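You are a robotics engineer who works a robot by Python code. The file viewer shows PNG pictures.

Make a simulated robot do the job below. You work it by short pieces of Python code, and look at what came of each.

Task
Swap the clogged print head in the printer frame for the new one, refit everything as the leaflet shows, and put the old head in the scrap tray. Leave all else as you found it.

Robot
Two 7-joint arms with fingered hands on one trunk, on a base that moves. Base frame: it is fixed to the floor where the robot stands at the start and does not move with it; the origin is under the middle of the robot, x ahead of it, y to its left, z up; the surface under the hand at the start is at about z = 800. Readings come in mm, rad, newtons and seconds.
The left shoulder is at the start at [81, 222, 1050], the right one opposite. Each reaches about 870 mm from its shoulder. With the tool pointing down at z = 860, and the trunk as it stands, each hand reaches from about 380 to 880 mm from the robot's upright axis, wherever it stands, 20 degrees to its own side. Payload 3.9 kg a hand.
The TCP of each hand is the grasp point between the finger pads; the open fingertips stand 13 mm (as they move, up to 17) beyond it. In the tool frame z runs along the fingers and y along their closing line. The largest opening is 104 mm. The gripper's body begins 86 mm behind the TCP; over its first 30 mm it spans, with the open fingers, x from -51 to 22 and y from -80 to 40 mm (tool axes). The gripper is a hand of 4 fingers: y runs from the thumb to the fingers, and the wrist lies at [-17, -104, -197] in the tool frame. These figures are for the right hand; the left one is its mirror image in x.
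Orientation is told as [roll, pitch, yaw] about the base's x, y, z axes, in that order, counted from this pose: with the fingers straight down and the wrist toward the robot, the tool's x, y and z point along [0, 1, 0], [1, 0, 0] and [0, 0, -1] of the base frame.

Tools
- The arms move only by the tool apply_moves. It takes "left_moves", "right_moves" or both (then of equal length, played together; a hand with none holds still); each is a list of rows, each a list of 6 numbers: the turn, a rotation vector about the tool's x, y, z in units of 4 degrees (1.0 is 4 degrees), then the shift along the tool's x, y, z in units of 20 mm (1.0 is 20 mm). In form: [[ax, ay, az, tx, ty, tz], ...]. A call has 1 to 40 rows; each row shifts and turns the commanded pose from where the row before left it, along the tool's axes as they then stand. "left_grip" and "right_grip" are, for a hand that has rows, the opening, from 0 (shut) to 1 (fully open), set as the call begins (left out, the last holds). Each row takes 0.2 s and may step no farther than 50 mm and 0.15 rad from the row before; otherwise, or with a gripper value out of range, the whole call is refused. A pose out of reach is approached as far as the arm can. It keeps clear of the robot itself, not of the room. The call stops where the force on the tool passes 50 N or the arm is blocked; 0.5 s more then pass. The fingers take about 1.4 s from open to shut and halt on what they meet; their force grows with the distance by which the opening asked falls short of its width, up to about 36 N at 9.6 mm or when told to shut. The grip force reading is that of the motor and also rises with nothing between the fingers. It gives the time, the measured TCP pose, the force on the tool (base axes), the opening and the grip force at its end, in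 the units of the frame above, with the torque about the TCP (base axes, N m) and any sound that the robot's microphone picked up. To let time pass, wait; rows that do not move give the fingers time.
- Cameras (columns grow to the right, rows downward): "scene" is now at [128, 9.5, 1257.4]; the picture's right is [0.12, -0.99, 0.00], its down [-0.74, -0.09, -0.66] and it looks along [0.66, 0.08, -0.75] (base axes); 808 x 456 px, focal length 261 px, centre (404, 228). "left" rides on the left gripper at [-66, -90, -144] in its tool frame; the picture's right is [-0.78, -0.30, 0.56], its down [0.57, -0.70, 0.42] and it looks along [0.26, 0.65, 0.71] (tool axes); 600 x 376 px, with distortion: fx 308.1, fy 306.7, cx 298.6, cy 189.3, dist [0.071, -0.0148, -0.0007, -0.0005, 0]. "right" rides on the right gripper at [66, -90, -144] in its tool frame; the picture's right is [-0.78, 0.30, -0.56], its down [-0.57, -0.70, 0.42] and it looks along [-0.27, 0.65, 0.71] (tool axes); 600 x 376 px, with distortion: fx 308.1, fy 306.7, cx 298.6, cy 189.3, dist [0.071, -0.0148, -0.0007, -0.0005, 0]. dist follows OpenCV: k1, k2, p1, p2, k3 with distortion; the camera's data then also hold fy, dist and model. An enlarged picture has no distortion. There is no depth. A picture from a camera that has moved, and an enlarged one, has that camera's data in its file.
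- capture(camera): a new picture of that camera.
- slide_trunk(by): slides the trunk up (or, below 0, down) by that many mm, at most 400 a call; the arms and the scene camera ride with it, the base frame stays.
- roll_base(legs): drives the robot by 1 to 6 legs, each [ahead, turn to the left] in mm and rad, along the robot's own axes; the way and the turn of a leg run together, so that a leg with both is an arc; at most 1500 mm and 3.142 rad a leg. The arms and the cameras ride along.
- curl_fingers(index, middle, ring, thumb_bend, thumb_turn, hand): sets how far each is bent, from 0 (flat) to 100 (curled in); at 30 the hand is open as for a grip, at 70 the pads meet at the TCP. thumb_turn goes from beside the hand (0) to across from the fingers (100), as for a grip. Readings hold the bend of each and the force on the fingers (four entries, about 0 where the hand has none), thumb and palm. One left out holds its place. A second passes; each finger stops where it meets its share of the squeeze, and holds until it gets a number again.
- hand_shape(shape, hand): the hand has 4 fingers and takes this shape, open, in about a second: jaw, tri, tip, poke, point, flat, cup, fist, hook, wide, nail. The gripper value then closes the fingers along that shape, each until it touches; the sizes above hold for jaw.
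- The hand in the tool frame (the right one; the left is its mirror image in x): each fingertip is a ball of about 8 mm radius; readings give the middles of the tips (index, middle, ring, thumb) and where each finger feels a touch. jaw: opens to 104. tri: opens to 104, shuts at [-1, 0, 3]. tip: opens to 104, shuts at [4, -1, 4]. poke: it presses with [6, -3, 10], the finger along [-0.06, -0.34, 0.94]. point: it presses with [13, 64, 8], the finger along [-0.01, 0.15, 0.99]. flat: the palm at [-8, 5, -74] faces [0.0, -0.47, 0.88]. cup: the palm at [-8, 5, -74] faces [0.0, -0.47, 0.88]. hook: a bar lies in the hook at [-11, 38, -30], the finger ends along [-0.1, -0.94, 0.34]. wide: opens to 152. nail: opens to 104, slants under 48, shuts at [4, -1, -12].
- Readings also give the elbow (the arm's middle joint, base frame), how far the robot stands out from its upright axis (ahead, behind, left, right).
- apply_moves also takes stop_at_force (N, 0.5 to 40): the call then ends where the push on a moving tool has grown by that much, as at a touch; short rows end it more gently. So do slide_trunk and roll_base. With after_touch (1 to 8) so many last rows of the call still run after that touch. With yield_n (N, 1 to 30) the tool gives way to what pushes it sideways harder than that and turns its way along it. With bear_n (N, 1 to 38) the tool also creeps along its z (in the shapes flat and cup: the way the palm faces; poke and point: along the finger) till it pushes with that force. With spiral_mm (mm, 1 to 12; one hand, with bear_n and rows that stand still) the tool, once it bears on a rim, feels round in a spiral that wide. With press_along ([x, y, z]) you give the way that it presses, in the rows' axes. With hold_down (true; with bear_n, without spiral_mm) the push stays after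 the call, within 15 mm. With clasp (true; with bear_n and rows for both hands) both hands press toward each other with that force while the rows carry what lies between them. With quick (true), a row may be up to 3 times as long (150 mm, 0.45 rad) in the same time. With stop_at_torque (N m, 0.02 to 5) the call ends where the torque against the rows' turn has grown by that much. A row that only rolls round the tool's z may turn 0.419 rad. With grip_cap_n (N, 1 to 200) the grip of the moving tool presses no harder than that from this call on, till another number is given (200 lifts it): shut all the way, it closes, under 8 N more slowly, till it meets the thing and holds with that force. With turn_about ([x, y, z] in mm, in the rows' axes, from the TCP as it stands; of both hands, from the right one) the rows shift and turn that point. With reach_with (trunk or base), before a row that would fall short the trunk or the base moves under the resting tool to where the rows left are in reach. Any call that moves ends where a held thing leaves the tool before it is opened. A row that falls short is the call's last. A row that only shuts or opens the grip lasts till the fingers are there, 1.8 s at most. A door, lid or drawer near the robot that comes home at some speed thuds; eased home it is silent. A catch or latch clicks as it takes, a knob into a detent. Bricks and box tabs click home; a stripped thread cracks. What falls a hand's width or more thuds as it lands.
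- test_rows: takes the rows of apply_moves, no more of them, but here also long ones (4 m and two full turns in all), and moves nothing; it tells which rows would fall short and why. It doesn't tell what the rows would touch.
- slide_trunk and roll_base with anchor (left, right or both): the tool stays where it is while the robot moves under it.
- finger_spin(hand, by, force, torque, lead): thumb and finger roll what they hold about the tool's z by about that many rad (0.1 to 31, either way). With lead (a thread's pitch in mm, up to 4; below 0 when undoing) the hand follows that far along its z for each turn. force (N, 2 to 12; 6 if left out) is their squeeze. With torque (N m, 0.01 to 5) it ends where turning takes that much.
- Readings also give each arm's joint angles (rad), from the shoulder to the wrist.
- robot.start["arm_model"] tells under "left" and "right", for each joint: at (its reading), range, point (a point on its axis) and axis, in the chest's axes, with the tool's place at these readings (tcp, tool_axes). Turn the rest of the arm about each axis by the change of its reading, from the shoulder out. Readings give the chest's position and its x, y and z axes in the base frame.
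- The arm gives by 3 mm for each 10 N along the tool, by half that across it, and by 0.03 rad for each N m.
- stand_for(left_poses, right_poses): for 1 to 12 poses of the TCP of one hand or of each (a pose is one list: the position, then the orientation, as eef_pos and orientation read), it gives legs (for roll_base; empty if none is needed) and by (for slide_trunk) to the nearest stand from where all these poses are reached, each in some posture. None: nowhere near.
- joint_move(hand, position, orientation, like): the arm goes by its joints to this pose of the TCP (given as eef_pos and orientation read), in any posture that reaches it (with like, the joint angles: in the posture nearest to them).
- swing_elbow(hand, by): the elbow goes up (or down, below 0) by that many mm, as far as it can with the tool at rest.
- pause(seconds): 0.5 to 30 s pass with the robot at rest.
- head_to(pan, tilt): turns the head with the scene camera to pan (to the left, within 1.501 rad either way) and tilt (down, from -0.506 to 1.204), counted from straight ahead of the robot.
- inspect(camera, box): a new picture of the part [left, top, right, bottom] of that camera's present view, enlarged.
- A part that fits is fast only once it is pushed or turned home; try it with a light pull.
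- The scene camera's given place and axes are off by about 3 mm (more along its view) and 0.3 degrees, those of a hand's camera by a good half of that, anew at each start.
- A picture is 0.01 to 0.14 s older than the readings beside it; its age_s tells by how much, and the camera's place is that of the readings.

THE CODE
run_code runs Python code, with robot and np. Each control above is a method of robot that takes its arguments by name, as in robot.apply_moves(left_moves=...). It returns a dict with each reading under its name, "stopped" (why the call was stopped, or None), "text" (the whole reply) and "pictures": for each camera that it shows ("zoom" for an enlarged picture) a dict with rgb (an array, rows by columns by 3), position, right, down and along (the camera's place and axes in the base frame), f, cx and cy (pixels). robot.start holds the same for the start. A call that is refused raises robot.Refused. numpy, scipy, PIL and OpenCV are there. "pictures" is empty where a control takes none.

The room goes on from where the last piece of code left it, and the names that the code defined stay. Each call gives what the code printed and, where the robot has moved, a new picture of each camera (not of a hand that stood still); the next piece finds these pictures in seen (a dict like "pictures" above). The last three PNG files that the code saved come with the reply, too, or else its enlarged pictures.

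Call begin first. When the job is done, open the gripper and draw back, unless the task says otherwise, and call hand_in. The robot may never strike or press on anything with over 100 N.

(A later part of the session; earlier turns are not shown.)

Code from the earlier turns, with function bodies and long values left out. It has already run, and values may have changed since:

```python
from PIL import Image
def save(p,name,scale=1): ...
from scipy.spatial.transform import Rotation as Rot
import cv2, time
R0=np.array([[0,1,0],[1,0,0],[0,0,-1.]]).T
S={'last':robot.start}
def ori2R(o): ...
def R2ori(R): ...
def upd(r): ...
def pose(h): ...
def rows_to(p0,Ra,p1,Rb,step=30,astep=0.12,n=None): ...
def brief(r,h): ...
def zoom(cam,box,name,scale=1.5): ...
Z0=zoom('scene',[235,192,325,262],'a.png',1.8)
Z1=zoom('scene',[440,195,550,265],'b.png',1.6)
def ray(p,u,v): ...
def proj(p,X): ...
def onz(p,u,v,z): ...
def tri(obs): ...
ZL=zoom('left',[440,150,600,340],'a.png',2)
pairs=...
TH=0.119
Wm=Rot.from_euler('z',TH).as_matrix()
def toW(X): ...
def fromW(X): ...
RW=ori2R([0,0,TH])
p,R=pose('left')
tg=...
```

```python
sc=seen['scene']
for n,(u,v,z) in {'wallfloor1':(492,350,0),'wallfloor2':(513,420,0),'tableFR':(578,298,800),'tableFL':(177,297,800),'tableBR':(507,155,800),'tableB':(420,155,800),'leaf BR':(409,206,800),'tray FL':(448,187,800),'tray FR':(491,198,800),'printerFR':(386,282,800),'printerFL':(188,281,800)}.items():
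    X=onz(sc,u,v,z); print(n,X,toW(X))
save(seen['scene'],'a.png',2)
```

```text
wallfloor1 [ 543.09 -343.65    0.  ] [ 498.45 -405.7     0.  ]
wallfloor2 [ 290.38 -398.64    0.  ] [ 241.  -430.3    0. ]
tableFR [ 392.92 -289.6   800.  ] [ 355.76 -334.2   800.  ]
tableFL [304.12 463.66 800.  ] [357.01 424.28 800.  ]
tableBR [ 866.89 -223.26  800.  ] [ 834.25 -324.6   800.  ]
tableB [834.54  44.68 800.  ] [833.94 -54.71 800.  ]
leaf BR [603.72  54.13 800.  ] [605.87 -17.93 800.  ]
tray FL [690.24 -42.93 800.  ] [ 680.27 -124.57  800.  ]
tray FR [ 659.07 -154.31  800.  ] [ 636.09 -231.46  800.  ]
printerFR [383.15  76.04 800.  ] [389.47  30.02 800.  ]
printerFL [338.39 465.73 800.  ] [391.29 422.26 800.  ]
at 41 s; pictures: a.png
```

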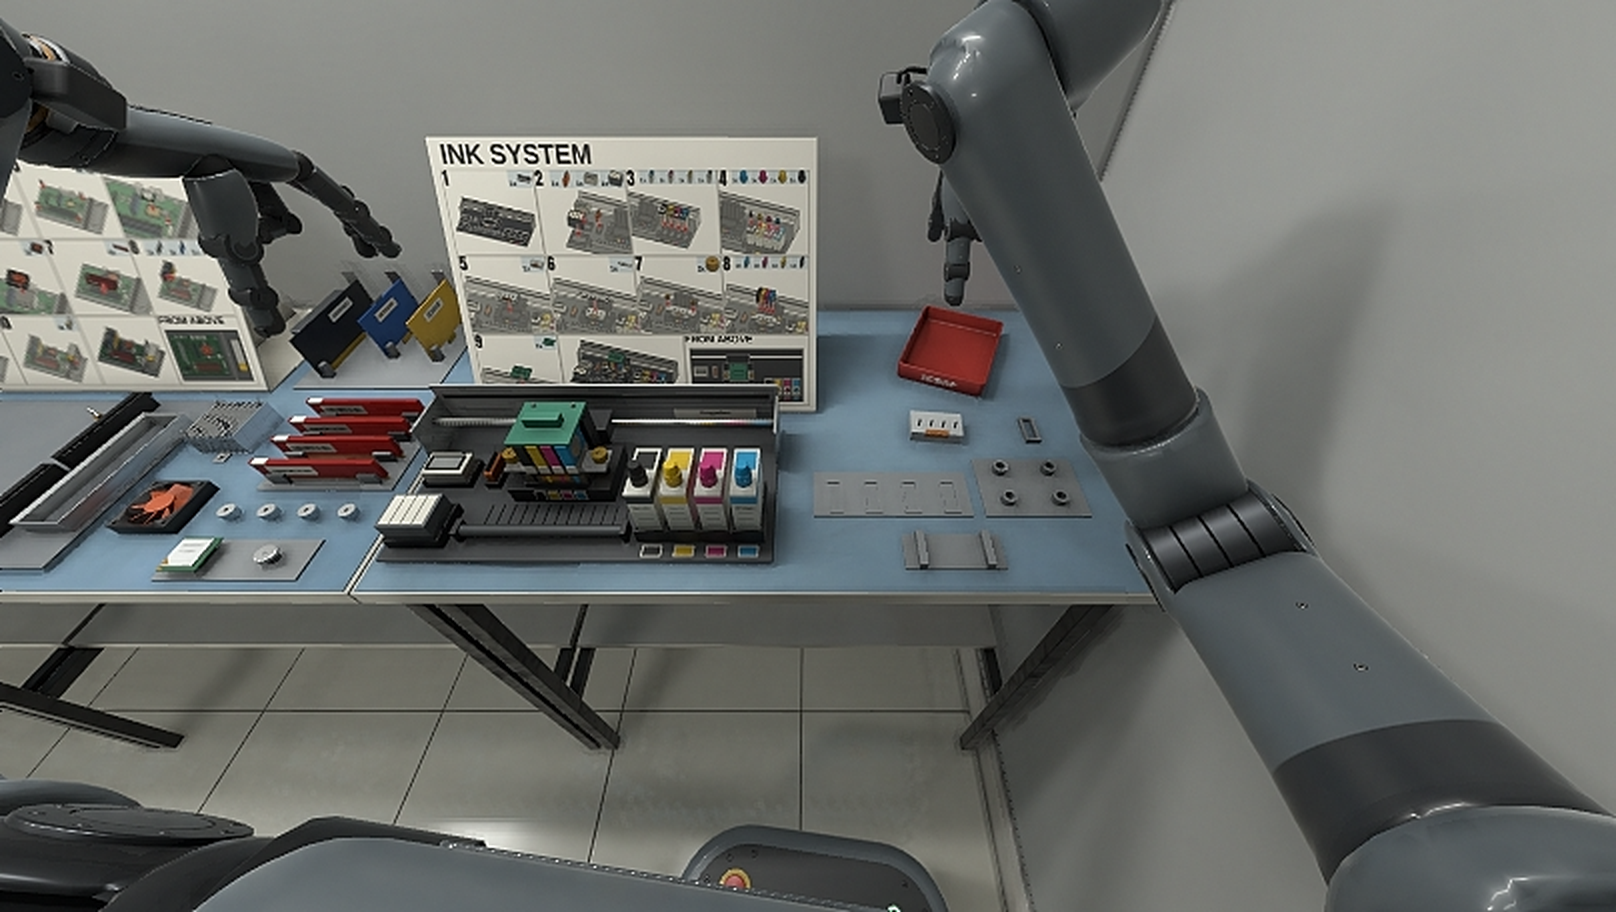

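```python
ZR=zoom('right',[130,290,270,376],'a.png',2)
ZR2=zoom('right',[180,160,350,320],'b.png',1.5)
ZS2=zoom('scene',[430,145,530,205],'c.png',1.3)
```

```text
at 44 s; pictures: a.png, b.png, c.png
```

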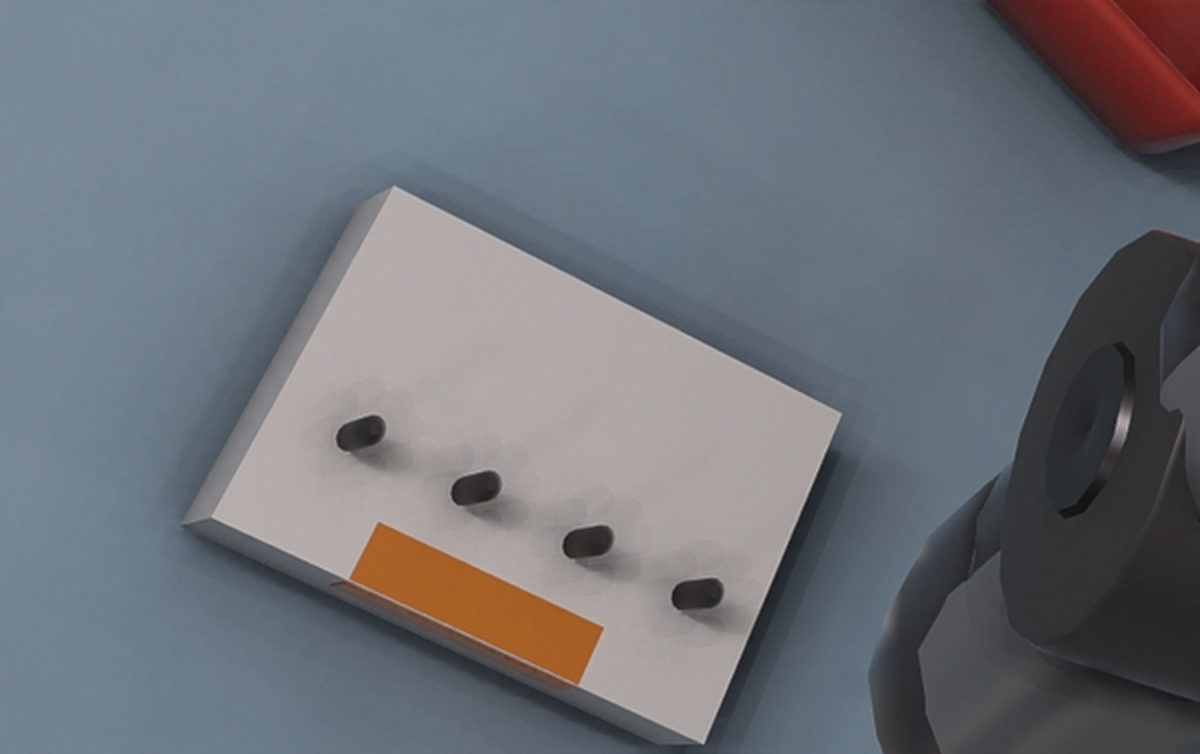

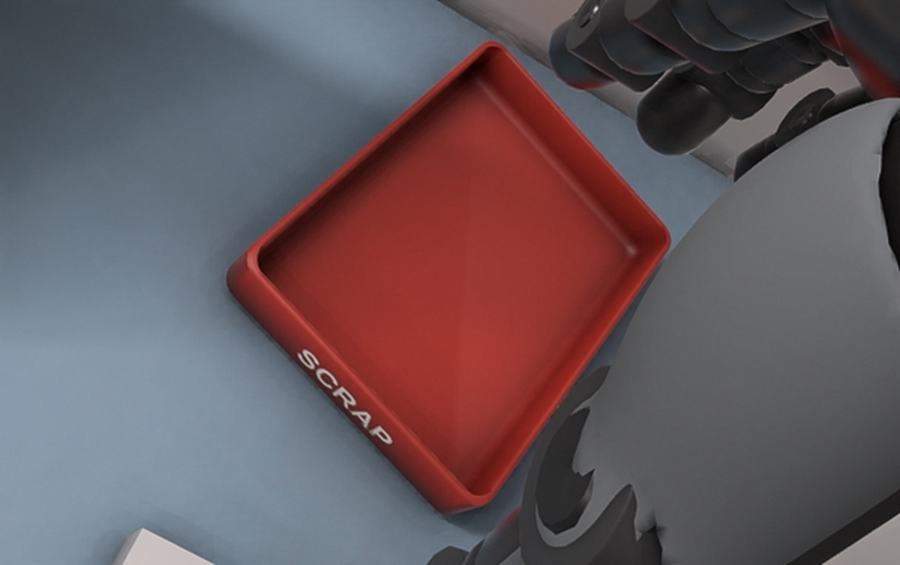

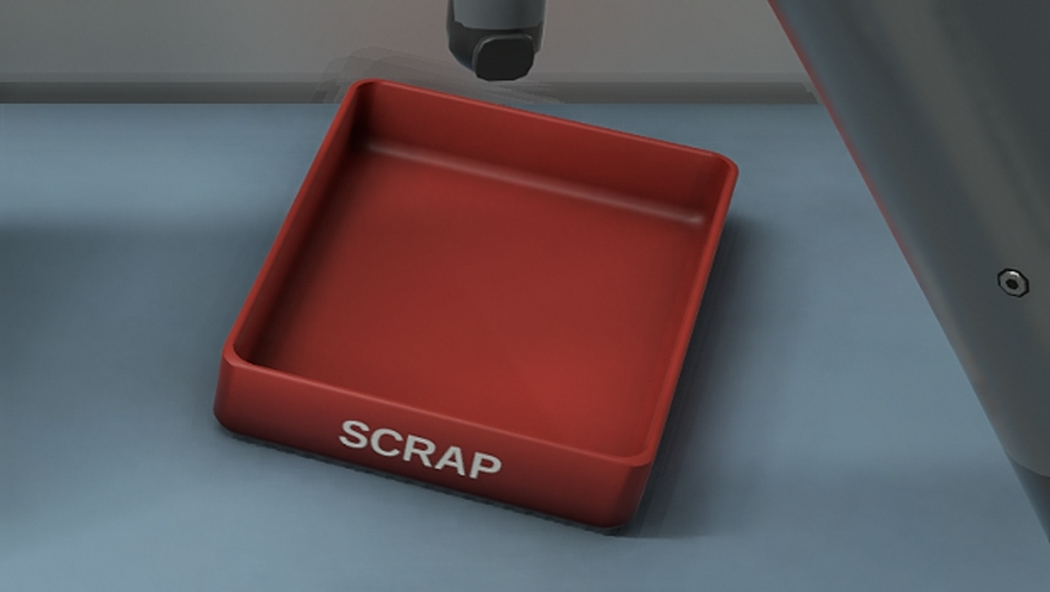

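```python
hp={'BL':((235,108),(395,185)),'BR':((495,126),(842,413)),'FR':((508,237),(705,744)),'FL':((240,218),(213,517)),'FLbot':((231,262),(182,524)),'spike1':((284,151),(375,430)),'spike4':((472,164),(713,593))}
NH={}
for k,(a,b) in hp.items():
    X,e=tri([(Z1,a[0]/1.6,a[1]/1.6),(ZR,b[0]/2,b[1]/2)]); NH[k]=X; print(k,X,e,toW(X))
tp={'BL':((362,81),(491,43)),'BR':((736,164),(669,238)),'FR':((646,463),(484,503)),'FL':((227,357),(250,257))}
TR={}
for k,(a,b) in tp.items():
    X,e=tri([(ZS2,a[0]/1.3,a[1]/1.3),(ZR2,b[0]/1.5,b[1]/1.5)]); TR[k]=X; print(k,X,e,toW(X))
```

```text
BL [602.41 -62.26 816.99] [2.54, 2.54] [ 590.76 -133.34  816.99]
BR [ 602.99 -121.78  818.02] [2.42, 2.42] [ 584.27 -192.5   818.02]
FR [ 567.25 -122.33  818.01] [2.66, 2.66] [ 548.72 -188.81  818.01]
FL [566.53 -63.05 816.92] [2.55, 2.55] [ 555.03 -129.86  816.92]
FLbot [566.64 -63.11 802.3 ] [2.49, 2.49] [ 555.14 -129.93  802.3 ]
spike1 [578.27 -71.42 827.66] [2.58, 2.58] [ 565.7  -139.57  827.66]
spike4 [ 578.69 -112.77  828.43] [2.45, 2.45] [ 561.21 -180.67  828.43]
BL [818.92 -85.81 826.73] [2.04, 2.04] [ 802.94 -182.42  826.73]
BR [ 789.57 -191.13  826.85] [1.99, 1.99] [ 761.29 -283.52  826.85]
FR [ 653.75 -153.06  826.44] [2.77, 2.77] [ 630.95 -229.59  826.44]
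FL [684.51 -47.29 825.01] [2.7, 2.7] [ 674.05 -128.22  825.01]
at 44 s; pictures: none, as the robot has not moved
```

```python
r=upd(robot.slide_trunk(by=100)); brief(r,'left'); brief(r,'right')
LOG=[]
def mv(h,p1,R1=None,grip=None,step=30,astep=0.12,n=None,quiet=False,hold=0,**kw):
    p,R=CMD[h] if CMD.get(h) is not None else pose(h)
    if R1 is None: R1=R
    rows=rows_to(p,R,np.asarray(p1,float),R1,step,astep,n)+[[0]*6]*hold
    a={h+'_moves':rows}
    if grip is not None: a[h+'_grip']=grip
    r=upd(robot.apply_moves(**a,**kw))
    if not quiet: brief(r,h)
    return r
CMD={}
r=upd(robot.hand_shape(shape='fist',hand='left'))
r=mv('left',fromW([470,300,1000]),RW)
print(r['text'])
```

```text
left t 47.9 pos [469.7, 443.7, 1131.4] ori [-0.001, 0.0, -0.001] F [-0.6, 1.0, 0.1] gap 93.4 gF 0.1 stop None
right t 47.9 pos [613.4, -72.7, 1106.6] ori [0.001, 0.001, -0.001] F [-1.2, 0.1, 0.1] gap 103.6 gF 0.1 stop None
left t 51.7 pos [430.5, 354.1, 1002.1] ori [0.001, -0.003, 0.124] F [-0.1, 0.5, -0.3] gap 0.1 gF 0.1 stop None
time_s: 51.7
left_eef_pos: [430.5, 354.1, 1002.1]
left_orientation: [0.001, -0.003, 0.124]
left_force: [-0.1, 0.5, -0.3]
left_wrist_torque: [0.03, 0.02, -0.03]
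left_finger_gap: 0.1
left_gripper_force: 0.1
left_shape: fist
left_bend: [99.0, 100.0, 100.0, 85.0, 84.0]
left_finger forces: [0.0, 0.1, 0.1, 0.0, 0.0, 0.0]
left_fingertips: [[-7.6, -5.6, -56.0], [10.4, -7.1, -55.7], [30.1, -9.0, -61.1], [-21.0, 15.5, -19.7]]
left_joint angles: [0.112, 0.518, 0.314, 2.512, 0.559, -2.0, 0.353]
left_elbow: [131.8, 371.9, 905.6]
right_eef_pos: [613.0, -73.9, 1107.0]
right_orientation: [0.001, 0.001, -0.001]
right_force: [-0.1, -0.2, -0.2]
right_wrist_torque: [0.01, 0.0, 0.01]
right_finger_gap: 103.6
right_gripper_force: 0.1
right_shape: jaw
right_bend: [30.0, 30.0, 30.0, 30.0, 98.0]
right_finger forces: [0.1, 0.0, 0.0, 0.0, 0.1, 0.0]
right_fingertips: [[12.4, 59.1, 2.5], [-11.3, 59.6, 4.2], [-34.5, 59.8, 0.1], [0.2, -60.3, 1.5]]
right_joint angles: [1.037, 0.33, -0.386, 1.791, 0.426, -2.0, 0.747]
right_elbow: [350.9, -251.3, 1035.6]
left joints allow a turn about the tool's z of: [3.84, 0.0]
trunk travel left (down, up): [-600.0, 340.0]
robot x, y, heading: [0.5, 3.0, -0.003]
stands out: [690.0, 235.0, 445.0, 321.0]
chest position: [-0.1, -0.2, 1145.9]
chest axes: [[1.0, -0.0002, 0.0001], [0.0002, 1.0, 0.0005], [-0.0001, -0.0005, 1.0]]
head pan, tilt: [0.12, 0.846]
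at 52 s; pictures: scene, right, left
```

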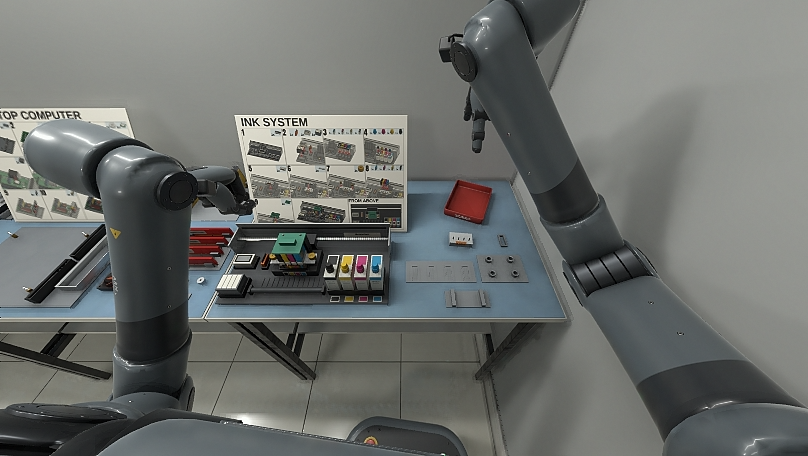

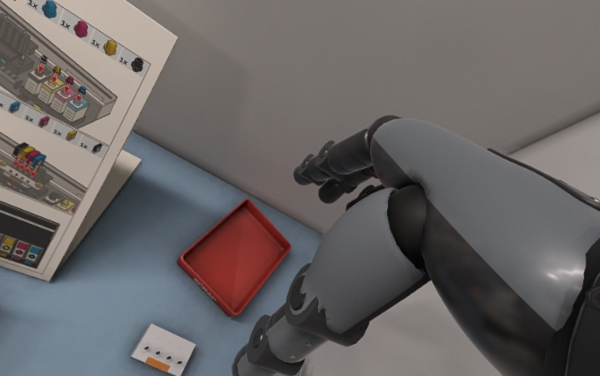

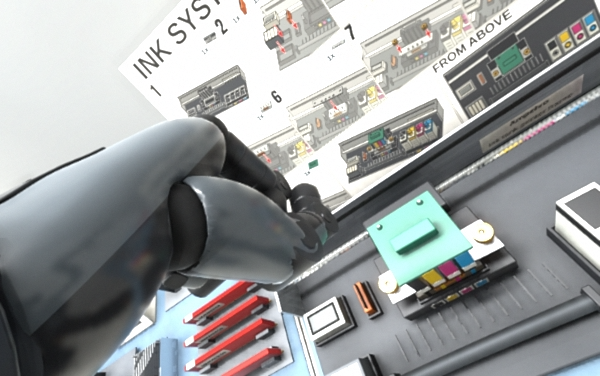

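```python
from scipy.optimize import least_squares
AM=robot.start['arm_model']
def fk(h,q,chest):
    m=AM[h]; T=np.eye(4); pts=[]
    for i in range(7):
        a=np.array(m['axis'][i]); a/=np.linalg.norm(a); c=np.array(m['point'][i])
        pts.append(T[:3,:3]@c+T[:3,3]+chest)
        Ri=Rot.from_rotvec(a*(q[i]-m['at'][i])).as_matrix(); Ti=np.eye(4); Ti[:3,:3]=Ri; Ti[:3,3]=c-Ri@c
        T=T@Ti
    return T[:3,:3]@np.array(m['tcp'])+T[:3,3]+chest, T[:3,:3]@np.array(m['tool_axes']).T, np.array(pts)
def ik(h,p,R,chest,q0):
    rg=np.array(AM[h]['range']); 
    def f(q):
        pp,RR,_=fk(h,q,chest)
        mar=np.minimum(q-rg[:,0],rg[:,1]-q)
        return np.r_[(pp-p)/1.,Rot.from_matrix(R.T@RR).as_rotvec()*200,0.6*np.maximum(0,0.5-mar),0.02*(q-q0)]
    s=least_squares(f,np.clip(q0,rg[:,0]+1e-3,rg[:,1]-1e-3),bounds=(rg[:,0],rg[:,1]))
    pp,RR,pts=fk(h,s.x,chest); mar=np.minimum(s.x-rg[:,0],rg[:,1]-s.x)
    return s.x,np.linalg.norm(pp-p),mar.min(),int(mar.argmin())+1,pts[3]
q0=np.array(S['last']['left_joint angles'])
print(fk('left',q0,np.array(S['last']['chest position']))[0])
tg2={'carr':(455,307,850),'carrUp':(455,307,950),'d1':(475,25,840),'d4':(490,-105,840),'d4up':(490,-105,950),'nut':(490,-170,820),'plate':(420,-100,815),'head':(585,-90,815),'scrap':(730,-115,820)}
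for ch in ([0,0,1146],[0,0,1246],[-80,0,1146],[-80,0,1200],[-80,0,1100]):
    print(ch)
    for k,t in tg2.items():
        q,e,m,j,el=ik('left',np.array(t,float),RW,np.array(ch,float),q0); print('  ',k,q,round(e,1),round(m,2),j,el.round())
```

```text
[ 430.16  354.44 1000.63]
[0, 0, 1146]
   carr [-0.11  0.08  0.04  2.34  0.04 -1.59  0.1 ] 0.0 0.17 4 [ 65. 248. 857.]
   carrUp [-0.1   1.01  0.06  2.51  0.69 -1.55  0.81] 0.0 0.0 4 [ 76. 470. 993.]
   d1 [ 1.02  0.82 -1.44  2.23  0.45 -1.57  1.8 ] 0.0 0.28 4 [ 315.  374. 1062.]
   d4 [ 1.39  0.43 -1.62  1.89  0.71 -1.51  2.01] 0.0 0.49 6 [ 376.  242. 1113.]
   d4up [ 1.69  0.54 -1.56  2.02  1.03 -1.51  2.01] 0.0 0.49 6 [ 376.  245. 1215.]
   nut [ 1.37  0.19 -1.6   1.64  0.7  -1.51  1.98] 0.0 0.49 6 [ 368.  178. 1088.]
   plate [ 0.27 -0.05 -1.07  1.82 -0.42 -1.76  1.16] 0.0 0.24 6 [158. 179. 872.]
   head [ 0.88  0.2  -1.11  1.48  0.23 -1.52  1.4 ] 0.0 0.49 6 [313. 219. 973.]
   scrap [ 1.54 -0.19 -2.05  0.37  1.55 -0.84  1.26] 0.2 0.21 2 [ 332.   70. 1098.]
[0, 0, 1246]
   carr [-0.27  0.09 -0.03  2.16  0.02 -1.26  0.12] 0.0 0.36 4 [ 18. 248. 961.]
   carrUp [-0.11  0.08  0.04  2.34  0.04 -1.59  0.1 ] 0.0 0.17 4 [ 65. 248. 957.]
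   d1 [ 0.08  0.18 -0.83  1.87 -0.36 -1.43  0.99] 0.0 0.58 6 [115. 251. 960.]
   d4 [ 0.87  0.27 -1.44  1.63  0.23 -1.52  1.74] 0.0 0.48 6 [ 307.  238. 1066.]
   d4up [ 1.42  0.44 -1.62  1.91  0.74 -1.51  2.02] 0.0 0.49 6 [ 377.  242. 1223.]
   nut [ 1.06  0.07 -1.61  1.38  0.41 -1.43  1.9 ] 0.0 0.47 2 [ 328.  169. 1100.]
   plate [ 0.28  0.07 -1.18  1.65 -0.35 -1.55  1.38] 0.0 0.46 6 [163. 212. 970.]
   head [ 0.74  0.1  -1.13  1.23  0.06 -1.3   1.4 ] 0.0 0.5 2 [ 280.  198. 1038.]
   scrap [ 1.38 -0.24 -2.35  0.36  1.55 -0.63  1.47] 19.5 0.17 2 [ 320.   79. 1151.]
[-80, 0, 1146]
   carr [ 0.13  0.1   0.08  2.07  0.03 -1.56  0.11] 0.0 0.44 4 [ 59. 252. 865.]
   carrUp [ 0.21  0.98 -0.13  2.25  0.68 -1.54  0.77] 0.0 0.27 4 [ 70. 458. 993.]
   d1 [ 0.89  0.68 -1.19  1.95  0.41 -1.52  1.51] 0.0 0.49 6 [ 229.  349. 1017.]
   d4 [ 1.13  0.32 -1.33  1.59  0.51 -1.52  1.64] 0.0 0.49 6 [ 274.  232. 1040.]
   d4up [ 1.52  0.47 -1.42  1.74  0.91 -1.51  1.74] 0.0 0.49 6 [ 300.  240. 1161.]
   nut [ 1.18  0.09 -1.36  1.32  0.51 -1.46  1.65] 0.0 0.49 2 [ 267.  164. 1037.]
   plate [ 1.26  0.41 -1.58  1.83  0.6  -1.52  1.94] 0.0 0.49 6 [ 286.  248. 1076.]
   head [ 1.02  0.09 -1.04  1.1   0.31 -1.32  1.28] 0.0 0.5 2 [ 252.  179. 1003.]
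   scrap [ 1.52 -0.14 -2.16  0.36  1.55 -0.64  1.31] 42.1 0.26 2 [ 260.   87. 1094.]
[-80, 0, 1200]
   carr [ 0.01  0.31 -0.07  2.02  0.14 -1.37  0.31] 0.0 0.5 4 [ 23. 310. 925.]
   carrUp [ 0.13  0.68 -0.11  2.18  0.43 -1.55  0.58] 0.0 0.33 4 [ 55. 401. 979.]
   d1 [ 0.32  0.11 -0.69  1.73 -0.21 -1.48  0.9 ] 0.0 0.51 2 [106. 229. 932.]
   d4 [ 0.77  0.1  -1.07  1.41  0.09 -1.5   1.36] 0.0 0.5 2 [208. 197. 999.]
   d4up [ 1.35  0.41 -1.4   1.69  0.74 -1.51  1.72] 0.0 0.49 6 [ 295.  239. 1162.]
   nut [ 1.24  0.07 -1.57  1.23  0.61 -1.3   1.78] 0.0 0.47 2 [ 270.  155. 1101.]
   plate [ 0.98  0.32 -1.48  1.69  0.35 -1.52  1.79] 0.0 0.49 6 [ 250.  245. 1051.]
   head [ 1.04  0.09 -1.22  0.99  0.38 -1.18  1.39] 0.0 0.49 2 [ 252.  176. 1059.]
   scrap [ 1.45 -0.16 -2.33  0.36  1.55 -0.54  1.44] 53.9 0.24 2 [ 255.   91. 1125.]
[-80, 0, 1100]
   carr [ 0.13  0.68 -0.11  2.18  0.43 -1.55  0.58] 0.0 0.33 4 [ 55. 401. 879.]
   carrUp [ 0.29  1.17 -0.12  2.26  0.87 -1.53  0.86] 0.0 0.25 4 [  79.  482. 1000.]
   d1 [ 1.08  0.78 -1.27  2.04  0.6  -1.52  1.6 ] 0.0 0.48 4 [ 250.  359. 1029.]
   d4 [ 1.32  0.4  -1.4   1.67  0.7  -1.51  1.71] 0.0 0.49 6 [ 293.  238. 1051.]
   d4up [ 1.64  0.52 -1.41  1.75  1.04 -1.51  1.74] 0.0 0.49 6 [ 298.  241. 1156.]
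   nut [ 1.29  0.14 -1.36  1.4   0.62 -1.52  1.67] 0.0 0.49 6 [ 281.  169. 1023.]
   plate [ 1.42  0.47 -1.59  1.91  0.75 -1.51  1.98] 0.0 0.49 6 [ 297.  248. 1081.]
   head [ 1.04  0.1  -0.95  1.18  0.3  -1.43  1.22] 0.0 0.5 2 [256. 179. 965.]
   scrap [ 1.59 -0.12 -2.05  0.36  1.55 -0.72  1.23] 35.0 0.28 2 [ 264.   84. 1069.]
at 52 s; pictures: none, as the robot has not moved
```

```python
r=upd(robot.slide_trunk(by=54)); brief(r,'left')
CAL=[]
def WR(roll=0,pitch=0,yaw=0):  # orientation relative to the work frame
    return Wm@Rot.from_euler('xyz',[roll,pitch,yaw]).as_matrix()@R0
plist=[((490,280,990),(0,0,0)),((490,250,980),(0,0,0.5)),((500,200,980),(0,0,0.9)),((480,330,980),(0,-0.3,0.3)),((470,330,980),(0,-0.3,-0.3)),
       ((470,380,990),(0,-0.2,-0.7)),((480,300,980),(0.3,-0.2,0)),((480,330,980),(-0.35,-0.2,0)),((490,200,980),(0,-0.45,0.2))]
p,R=pose('left'); rows=[]
for t,o in plist:
    p1=fromW(t); R1=WR(*o)
    tr=robot.test_rows(left_moves=rows_to(*pose('left'),p1,R1))
    ok='every row' in tr['text']; print(t,o,tr['text'].split('\n')[0][:150])
    if not ok: continue
    r=mv('left',p1,R1,hold=3)
    c=robot.capture(camera='left')['pictures']['left']; CAL.append(('left',c))
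ims=[c['rgb'] for _,c in CAL]
while len(ims)%3: ims.append(ims[0]*0)
Image.fromarray(np.vstack([np.hstack(ims[i:i+3]) for i in range(0,len(ims),3)]).astype('uint8')).save('a.png')
```

```text
left t 53.0 pos [430.7, 354.5, 1055.3] ori [0.003, 0.0, 0.125] F [0.1, 0.2, -0.2] gap 0.1 gF 0.1 stop None
(490, 280, 990) (0, 0, 0) every row is in reach
left t 54.2 pos [453.3, 336.7, 989.7] ori [0.0, 0.002, 0.114] F [-0.5, -0.2, -0.2] gap 0.1 gF 0.1 stop None
(490, 250, 980) (0, 0, 0.5) every row is in reach
left t 55.9 pos [455.9, 306.4, 981.7] ori [-0.006, -0.005, 0.623] F [-0.2, 0.0, 0.4] gap 0.1 gF 0.1 stop None
(500, 200, 980) (0, 0, 0.9) every row is in reach
left t 57.6 pos [473.7, 257.4, 979.0] ori [0.008, 0.002, 1.014] F [-0.2, -0.1, -0.2] gap 0.1 gF 0.0 stop None
(480, 330, 980) (0, -0.3, 0.3) every row is in reach
left t 60.0 pos [437.4, 384.1, 978.4] ori [-0.003, -0.305, 0.423] F [0.9, 0.5, 0.5] gap 0.1 gF 0.1 stop None
(470, 330, 980) (0, -0.3, -0.3) left hand would fall short: row 1, 2, 3, 4, 5, 6 (row 1: the arm would meet the robot's body; short by 2.0 mm and 0.087 rad; another posture of the ar
(470, 380, 990) (0, -0.2, -0.7) left hand would fall short: row 1, 2, 3, 4, 5, 6, 7, 8, 9 (row 1: the arm would meet the robot's body; short by 6.0 mm and 0.105 rad; another posture 
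(480, 300, 980) (0.3, -0.2, 0) every row is in reach
left t 61.4 pos [439.9, 354.3, 981.1] ori [0.298, -0.197, 0.12] F [-0.2, -0.3, 0.1] gap 0.1 gF 0.1 stop None
(480, 330, 980) (-0.35, -0.2, 0) every row is in reach
left t 63.5 pos [436.9, 385.2, 981.2] ori [-0.347, -0.198, 0.112] F [0.0, -0.9, -0.4] gap 0.1 gF 0.2 stop None
(490, 200, 980) (0, -0.45, 0.2) left hand would fall short: row 5 (row 5: joint 1, 4 at its end (1 is at the shoulder); short by 26.0 mm and 0.105 rad; another posture of the arm rea
at 63 s; pictures: scene, right, left, a.png
```

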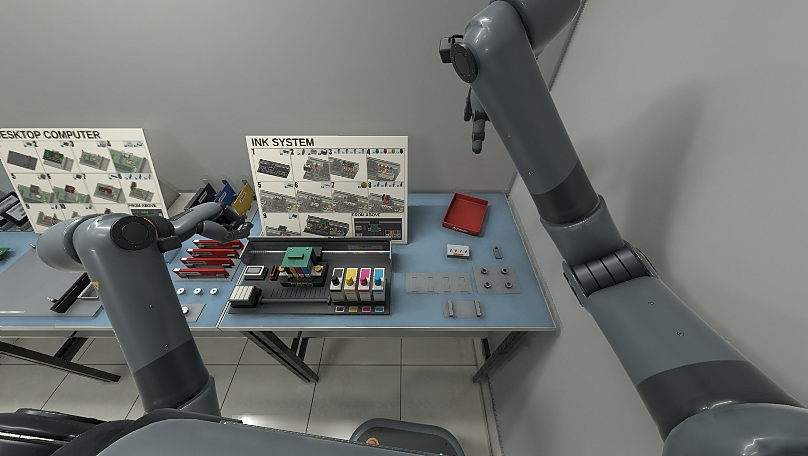

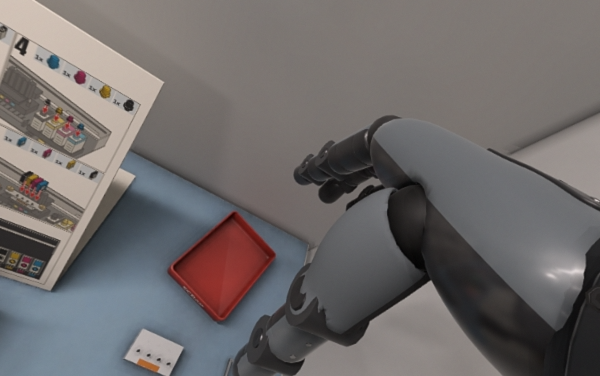

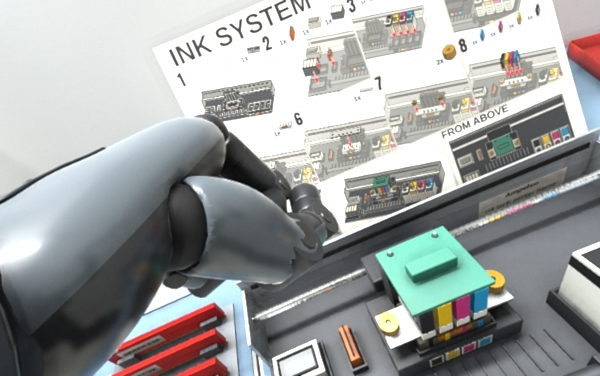

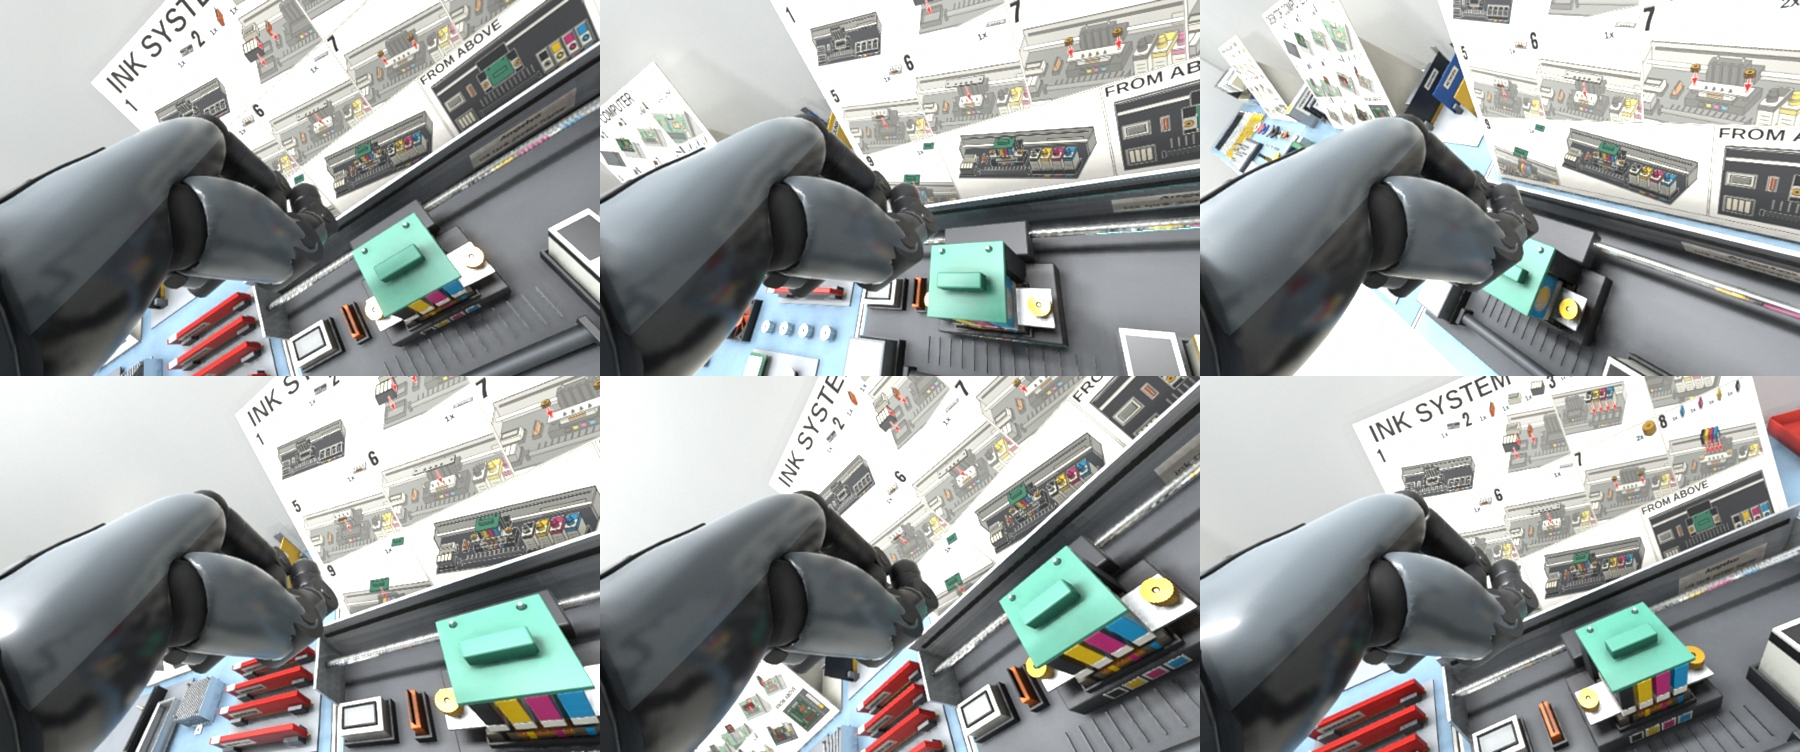

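```python
def zc(cam,box): return robot.inspect(camera=cam,box=[int(b) for b in box])['pictures']['zoom']
CAL2=list(CAL)+[('left',robot.start['pictures']['left']),('scene',zc('scene',[245,130,415,250])),('scene',zc('scene',[225,225,400,325])),('scene',Z0)]
sift=cv2.SIFT_create(contrastThreshold=0.02)
handmask=np.full((376,600),255,np.uint8)
cv2.fillPoly(handmask,[np.array([[0,190],[100,135],[215,108],[290,170],[345,200],[370,376],[0,376]])],0)
def feats(cam,p):
    g=cv2.cvtColor(np.asarray(p['rgb']).astype('uint8'),cv2.COLOR_RGB2GRAY)
    m=handmask if (cam=='left' and g.shape==(376,600)) else None
    s=2 if cam!='scene' else 1
    g2=cv2.resize(g,None,fx=s,fy=s,interpolation=cv2.INTER_CUBIC); m2=None if m is None else cv2.resize(m,None,fx=s,fy=s,interpolation=cv2.INTER_NEAREST)
    k,d=sift.detectAndCompute(g2,m2)
    uv=(np.array([x.pt for x in k])-0.25+0.5)/s-0.5
    return uv,d
def rays(p,uv):
    f=p['f']; fy=p.get('fy',f)
    if p.get('dist') is not None:
        K=np.array([[f,0,p['cx']],[0,fy,p['cy']],[0,0,1.]]); xy=cv2.undistortPoints(uv.reshape(-1,1,2).astype(float),K,np.asarray(p['dist'],float))[:,0]
    else: xy=np.stack([(uv[:,0]-p['cx'])/f,(uv[:,1]-p['cy'])/fy],1)
    return xy
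def camR(p):
    M=np.stack([p['right'],p['down'],p['along']],1).astype(float); U,_,Vt=np.linalg.svd(M); return U@Vt
FE=[feats(c,p) for c,p in CAL2]; print([len(f[0]) for f in FE])
XY=[rays(p,f[0]) for (c,p),f in zip(CAL2,FE)]
bf=cv2.BFMatcher(); M=[]
for i in range(len(CAL2)):
    for j in range(i+1,len(CAL2)):
        if np.linalg.norm(CAL2[i][1]['position']-CAL2[j][1]['position'])<20: continue
        mm=bf.knnMatch(FE[i][1],FE[j][1],k=2); n=0
        for a,b in mm:
            if a.distance<0.75*b.distance:
                X,e=tri([(CAL2[i][1],*FE[i][0][a.queryIdx]),(CAL2[j][1],*FE[j][0][a.trainIdx])])
                if max(e)<5 and 790<X[2]<1100 and 350<X[0]<800: M.append((i,a.queryIdx,j,a.trainIdx)); n+=1
        print((i,j),n,end='; ')
```

```text
[3696, 3788, 4353, 3780, 3257, 3834, 3283, 1727, 887, 938]
(0, 1) 448; (0, 2) 309; (0, 3) 327; (0, 4) 471; (0, 5) 573; (0, 6) 484; (0, 7) 166; (0, 8) 43; (0, 9) 4; (1, 2) 576; (1, 3) 470; (1, 4) 464; (1, 5) 219; (1, 7) 107; (1, 8) 27; (1, 9) 1; (2, 3) 305; (2, 4) 370; (2, 5) 166; (2, 6) 140; (2, 7) 76; (2, 8) 17; (2, 9) 1; (3, 4) 648; (3, 5) 248; (3, 6) 56; (3, 7) 123; (3, 8) 34; (3, 9) 11; (4, 5) 350; (4, 6) 128; (4, 7) 113; (4, 8) 55; (4, 9) 23; (5, 6) 627; (5, 7) 252; (5, 8) 39; (5, 9) 6; (6, 7) 229; (6, 8) 32; (6, 9) 3; (7, 9) 1; (8, 9) 63;
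at 63 s; pictures: 077_zoom.png, 078_zoom.png
```

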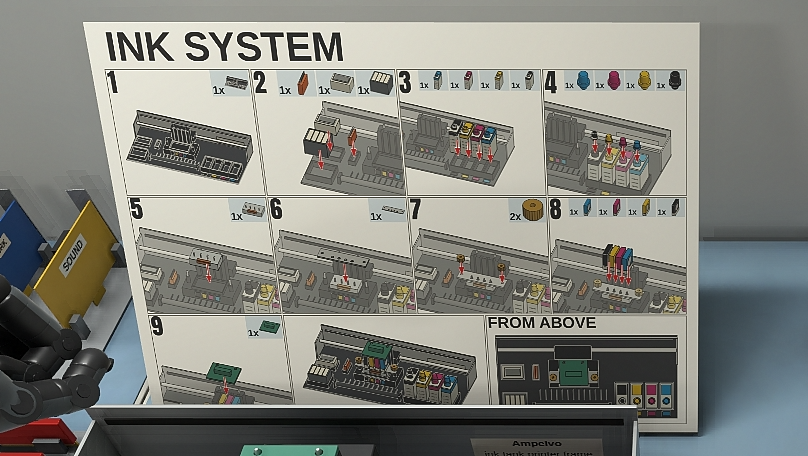

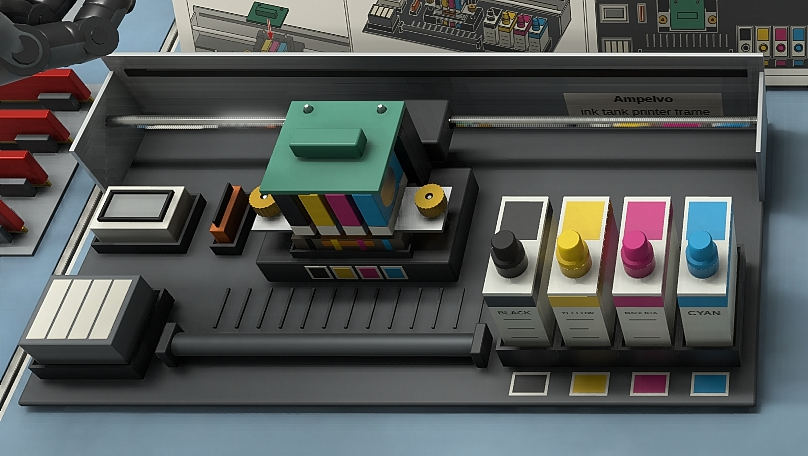

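```python
def tracks(M):
    par={}
    def fd(a):
        while par.setdefault(a,a)!=a: a=par[a]
        return a
    for i,a,j,b in M: par[fd((i,a))]=fd((j,b))
    T={}
    for k in list(par): T.setdefault(fd(k),[]).append(k)
    return [t for t in T.values() if len(t)>=3 and len({i for i,_ in t})==len(t)]
TK=tracks(M); print(len(TK))
def BA(CAL2,XY,TK,cams,free=True,sp=0.4,sr=0.001):
    ti=np.array([n for n,t in enumerate(TK) for _ in t]); ci=np.array([i for t in TK for i,_ in t]); xy=np.array([XY[i][a] for t in TK for i,a in t])
    Rs=[camR(p) for _,p in CAL2]; Ps=[np.array(p['position'],float) for _,p in CAL2]
    # pictures from the same camera place share a group
    keys=[tuple(np.round(P,1)) for P in Ps]; uk=list(dict.fromkeys(keys)); gi=[uk.index(k) for k in keys]
    nc=len(cams); N=len(uk); fs=np.array([p['f'] for _,p in CAL2])[ci]
    def model(x):
        RR=[];PP=[]
        for n,(c,p) in enumerate(CAL2):
            m=x[6*cams.index(c):][:6]; e=x[6*nc+6*gi[n]:][:6] if free else np.zeros(6)
            RR.append(Rot.from_rotvec(e[3:]*1e-3).as_matrix()@Rs[n]@Rot.from_rotvec(m[3:]*1e-3).as_matrix()); PP.append(Ps[n]+Rs[n]@m[:3]+e[:3])
        return np.array(RR),np.array(PP)
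    w=np.ones(len(ti))
    def res(x,full=False):
        RR,PP=model(x); d=np.einsum('nij,nj->ni',RR[ci],np.c_[xy,np.ones(len(xy))]); d/=np.linalg.norm(d,axis=1)[:,None]
        Mx=(np.eye(3)-d[:,:,None]*d[:,None,:])*(w**2+1e-6)[:,None,None]; A=np.zeros((len(TK),3,3)); b=np.zeros((len(TK),3))
        np.add.at(A,ti,Mx); np.add.at(b,ti,np.einsum('nij,nj->ni',Mx,PP[ci])); X=np.linalg.solve(A,b[:,:,None])[:,:,0]
        Xc=np.einsum('nji,nj->ni',RR[ci],X[ti]-PP[ci]); e=(Xc[:,:2]/Xc[:,2:]-xy)*Xc[:,2:]
        if full: return e,X
        pri=[x[6*k:6*k+6]/np.array([2,2,2.5,3,3,3])/(1.7 if c=='scene' else 1) for k,c in enumerate(cams)]
        if free: pri.append(x[6*nc:]/np.tile([sp]*3+[sr*1e3]*3,N))
        return np.r_[(e*w[:,None]).ravel()/0.5,np.concatenate(pri)]
    x=np.zeros(6*nc+(6*N if free else 0))
    for th in (3,1.5,0.8,0.6):
        e,X=res(x,True); n=np.linalg.norm(e,axis=1); w=1/np.sqrt(1+(n/th)**4)
        s=least_squares(res,x); x=s.x
    e,X=res(x,True); n=np.linalg.norm(e,axis=1)
    cov=np.linalg.inv(s.jac.T@s.jac)
    print('median mm',np.median(n),[round(float(np.median(n[ci==k])),2) for k in range(len(CAL2))])
    print(x.reshape(-1,6)); print('sd',np.sqrt(np.diag(cov))[:6*nc])
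    return x
x1=BA(CAL2,XY,TK,['left','scene'],free=False)
x2=BA(CAL2,XY,TK,['left','scene'],free=True)
```

```text
1306
median mm 0.3751820532639266 [0.7, 0.37, 0.2, 0.55, 0.46, 0.26, 0.3, 0.21, 0.2, 0.5]
[[ 0.86 -0.94  1.12 -4.13  4.25  8.73]
 [ 3.99  2.24 -8.41 -2.14  4.87  6.42]]
sd [0.19 0.16 0.12 0.44 0.54 0.3  0.81 0.9  0.41 1.17 1.05 0.46]
median mm 0.15622374485349586 [0.15, 0.15, 0.15, 0.17, 0.16, 0.15, 0.15, 0.22, 0.17, 0.2]
[[ 2.26  0.06  3.39 -0.64  0.58 -0.  ]
 [ 3.25  1.78  1.36  1.1   0.28 -0.18]
 [ 0.04 -0.51  0.29  0.5  -0.18 -1.49]
 [ 0.69  0.12 -0.33 -0.   -0.61  0.17]
 [-0.04  0.38  0.04  0.69  0.1  -0.15]
 [ 0.06 -0.22 -0.52 -0.84  1.    0.22]
 [-0.74  0.03  0.82 -0.77 -0.89  0.43]
 [ 0.19 -0.63 -0.28 -0.26  0.47 -0.82]
 [-0.2   0.87  0.01  0.82 -0.05  0.9 ]
 [ 0.01 -0.14 -0.04 -0.23  0.01 -0.34]
 [-0.02  0.1   0.02  0.23 -0.05  0.33]]
sd [0.66 0.58 0.88 1.26 1.4  1.42 1.4  1.28 1.94 1.82 1.91 1.75]
at 63 s; pictures: none, as the robot has not moved
```

```python
MOUNT={'left':x2[:6].copy(),'scene':x2[6:12].copy(),'right':np.zeros(6)}
def fix(p,cam):
    q=dict(p); R=camR(p); m=MOUNT[cam]; R2=R@Rot.from_rotvec(m[3:]*1e-3).as_matrix()
    q['position']=np.asarray(p['position'])+R@m[:3]; q['right'],q['down'],q['along']=R2.T; q['raw']=p; q['cam']=cam
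    return q
def zoom(cam,box,name=None,scale=1.5):
    p=robot.inspect(camera=cam,box=[int(round(b)) for b in box])['pictures']['zoom']
    if name: save(p,name,scale)
    return fix(p,cam)
r=mv('left',fromW([490,290,970]),RW,hold=2)
print(r['left_elbow'],r['left_joint angles'])
r=upd(robot.swing_elbow(hand='left',by=70)); print(r['left_elbow'],r['left_joint angles'],r['left_eef_pos'])
def rel(h,d,n=1,hold=2,quiet=False,grip=None,**kw):   # shift in the work frame
    p,R=pose(h); t=R.T@fromW(d)/n/20
    a={h+'_moves':[[0,0,0]+list(t)]*n+[[0]*6]*hold}
    if grip is not None: a[h+'_grip']=grip
    r=upd(robot.apply_moves(**a,**kw))
    if not quiet: bw(r,h)
    return r
def bw(r,h='left'):
    o=Rot.from_matrix(Wm.T@ori2R(r[h+'_orientation'])@R0.T).as_euler('xyz')
    print(h[0],'t%.1f'%r['time_s'],'W',toW(r[h+'_eef_pos']).round(1),'o(mrad)',(o*1e3).round(),'F',toW(r[h+'_force']).round(1),'gap',r[h+'_finger_gap'],'gF',r[h+'_gripper_force'],r['stopped'] or '', r.get('sound',''),r.get('sounds',''))
def pinpos(z):
    # centroid of the cover (green) as a probe
    im=np.asarray(z['rgb']).astype(float); m=(im[...,1]-im[...,0]>35)&(im[...,1]>im[...,2])&(im[...,1]>140)
    n,l,st,c=cv2.connectedComponentsWithStats(m.astype('uint8')); k=1+st[1:,4].argmax(); return c[k]
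for d in ([0,0,0],[0,0,0],[1,0,0],[1,0,0],[-1,0,0],[-1,0,0],[0,1,0],[0,1,0],[0,-2,0],[0,0,20],[0,0,-20],[0,-40,0],[0,40,0]):
    r=rel('left',d,n=2)
    z=zoom('left',[300,176,600,376]); print('    cam probe',pinpos(z)/z['f']*230)
```

```text
left t 64.9 pos [453.1, 346.8, 968.4] ori [-0.002, -0.008, 0.126] F [0.7, -0.3, 0.8] gap 0.1 gF 0.1 stop None
[85.0, 328.2, 931.5] [-0.04, 0.367, 0.171, 2.416, 0.328, -1.737, 0.246]
[44.9, 428.7, 996.1] [-0.182, 0.78, 0.129, 2.443, 0.572, -1.532, 0.562] [453.1, 346.9, 968.7]
l t66.9 W [491.3 290.4 968.5] o(mrad) [-3. -6.  8.] F [0.3 0.2 0.4] gap 0.1 gF 0.1   
    cam probe [93.25 57.21]
l t67.8 W [491.3 290.4 968.5] o(mrad) [-4. -4.  7.] F [-0.9 -0.6  0.9] gap 0.1 gF 0.0   
    cam probe [93.49 56.83]
l t68.7 W [491.6 290.9 969.5] o(mrad) [-3. -7.  6.] F [-0.3  0.   0. ] gap 0.1 gF 0.1   
    cam probe [94.22 58.08]
l t69.6 W [493.6 290.2 968.1] o(mrad) [-3. -7.  6.] F [ 0.2 -0.6  0.4] gap 0.1 gF 0.0   
    cam probe [94.11 59.41]
l t70.5 W [492.5 290.5 969.9] o(mrad) [-3. -7.  6.] F [-1.  -0.4 -0.2] gap 0.1 gF 0.0   
    cam probe [94.21 58.37]
l t71.4 W [491.5 289.7 969.5] o(mrad) [-3. -7.  6.] F [ 0.5 -0.1 -0.1] gap 0.1 gF 0.1   
    cam probe [93.28 58.25]
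l t72.3 W [491.2 290.5 969.7] o(mrad) [-3. -7.  6.] F [ 0.3 -0.4  0.5] gap 0.1 gF 0.0   
    cam probe [93.72 56.72]
l t73.2 W [490.3 291.1 969.7] o(mrad) [-3. -7.  6.] F [ 0.6 -0.5 -0.3] gap 0.1 gF 0.0   
    cam probe [94.67 56.37]
l t74.1 W [491.5 290.3 969.8] o(mrad) [-3. -7.  6.] F [-0.4 -0.2  0. ] gap 0.1 gF 0.1   
    cam probe [93.64 56.94]
l t75.0 W [491.7 290.3 990.2] o(mrad) [-3. -7.  6.] F [-0.4 -0.1  0.2] gap 0.1 gF 0.1   
    cam probe [98.85 63.46]
l t76.0 W [490.7 289.9 969.1] o(mrad) [-3. -7.  6.] F [-0.5  1.1 -0.3] gap 0.1 gF 0.0   
    cam probe [93.51 57.56]
l t77.0 W [490.9 250.1 970.2] o(mrad) [-1. -7.  6.] F [-0.6  0.2 -0.4] gap 0.1 gF 0.1   
    cam probe [55.99 78.92]
l t78.0 W [491.9 289.6 969. ] o(mrad) [-3. -7.  4.] F [ 0.   0.  -0.4] gap 0.1 gF 0.2   
    cam probe [92.56 57.84]
at 78 s; pictures: scene, left, 102_zoom.png, 104_zoom.png, 106_zoom.png
```

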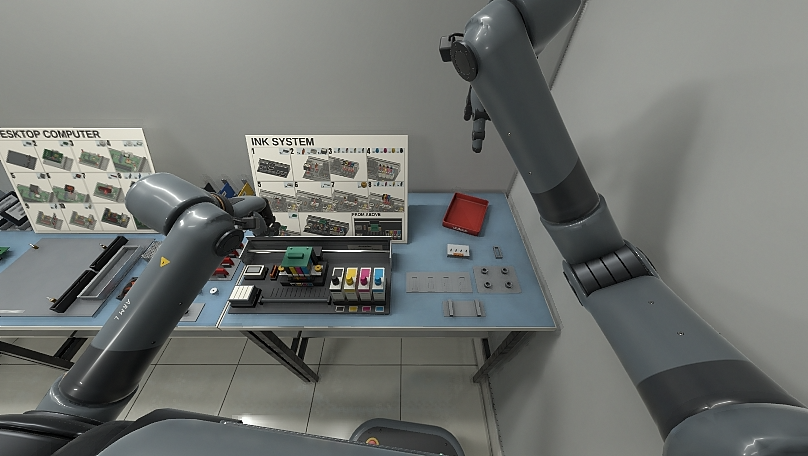

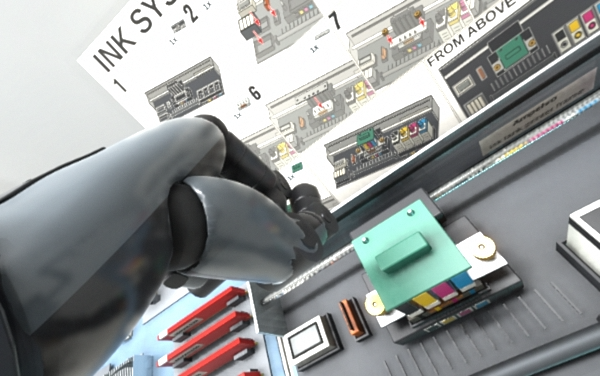

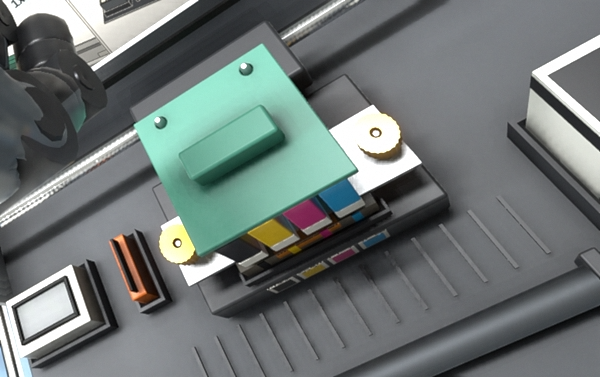

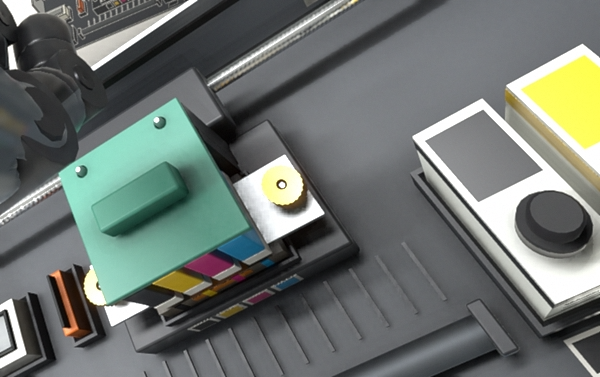

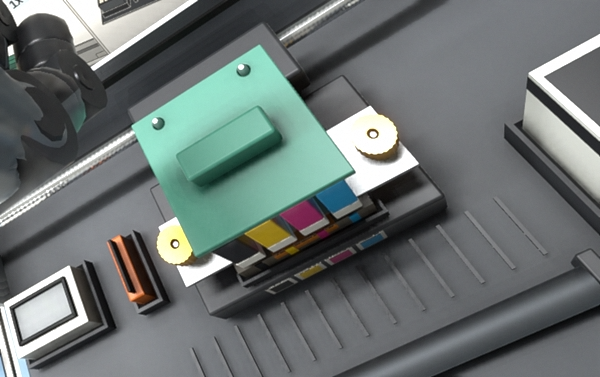

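```python
def zat(cam,Xw,half,name=None,scale=1.5):
    # enlarged picture around a work-frame point; half = half width in mm
    c=fix(robot.capture(camera=cam)['pictures'][cam],cam); X=fromW(Xw); uv=proj(c,X)[0]
    dist=(X-c['position'])@c['along']; hw=half*c['f']/dist; H,W_=c['rgb'].shape[:2]; hh=hw*H/W_
    l,t=uv[0]-hw,uv[1]-hh
    l=min(max(l,0),W_-2*hw); t=min(max(t,0),H-2*hh)
    z=zoom(cam,[max(l,0),max(t,0),min(l+2*hw,W_),min(t+2*hh,H)],name,scale); z['scale']=scale
    return z
def T2(*obs):
    X,e=tri([(z,(u+0.5)/z['scale']-0.5,(v+0.5)/z['scale']-0.5) for z,u,v in obs]); return toW(X),e
def OZ(z,u,v,h): return toW(onz(z,(u+0.5)/z['scale']-0.5,(v+0.5)/z['scale']-0.5,h))
A=zat('scene',[490,251,870],100,'a.png',2)
B=zat('left',[485,251,875],75,'b.png',2.4)
```

```text
at 78 s; pictures: a.png, b.png
```

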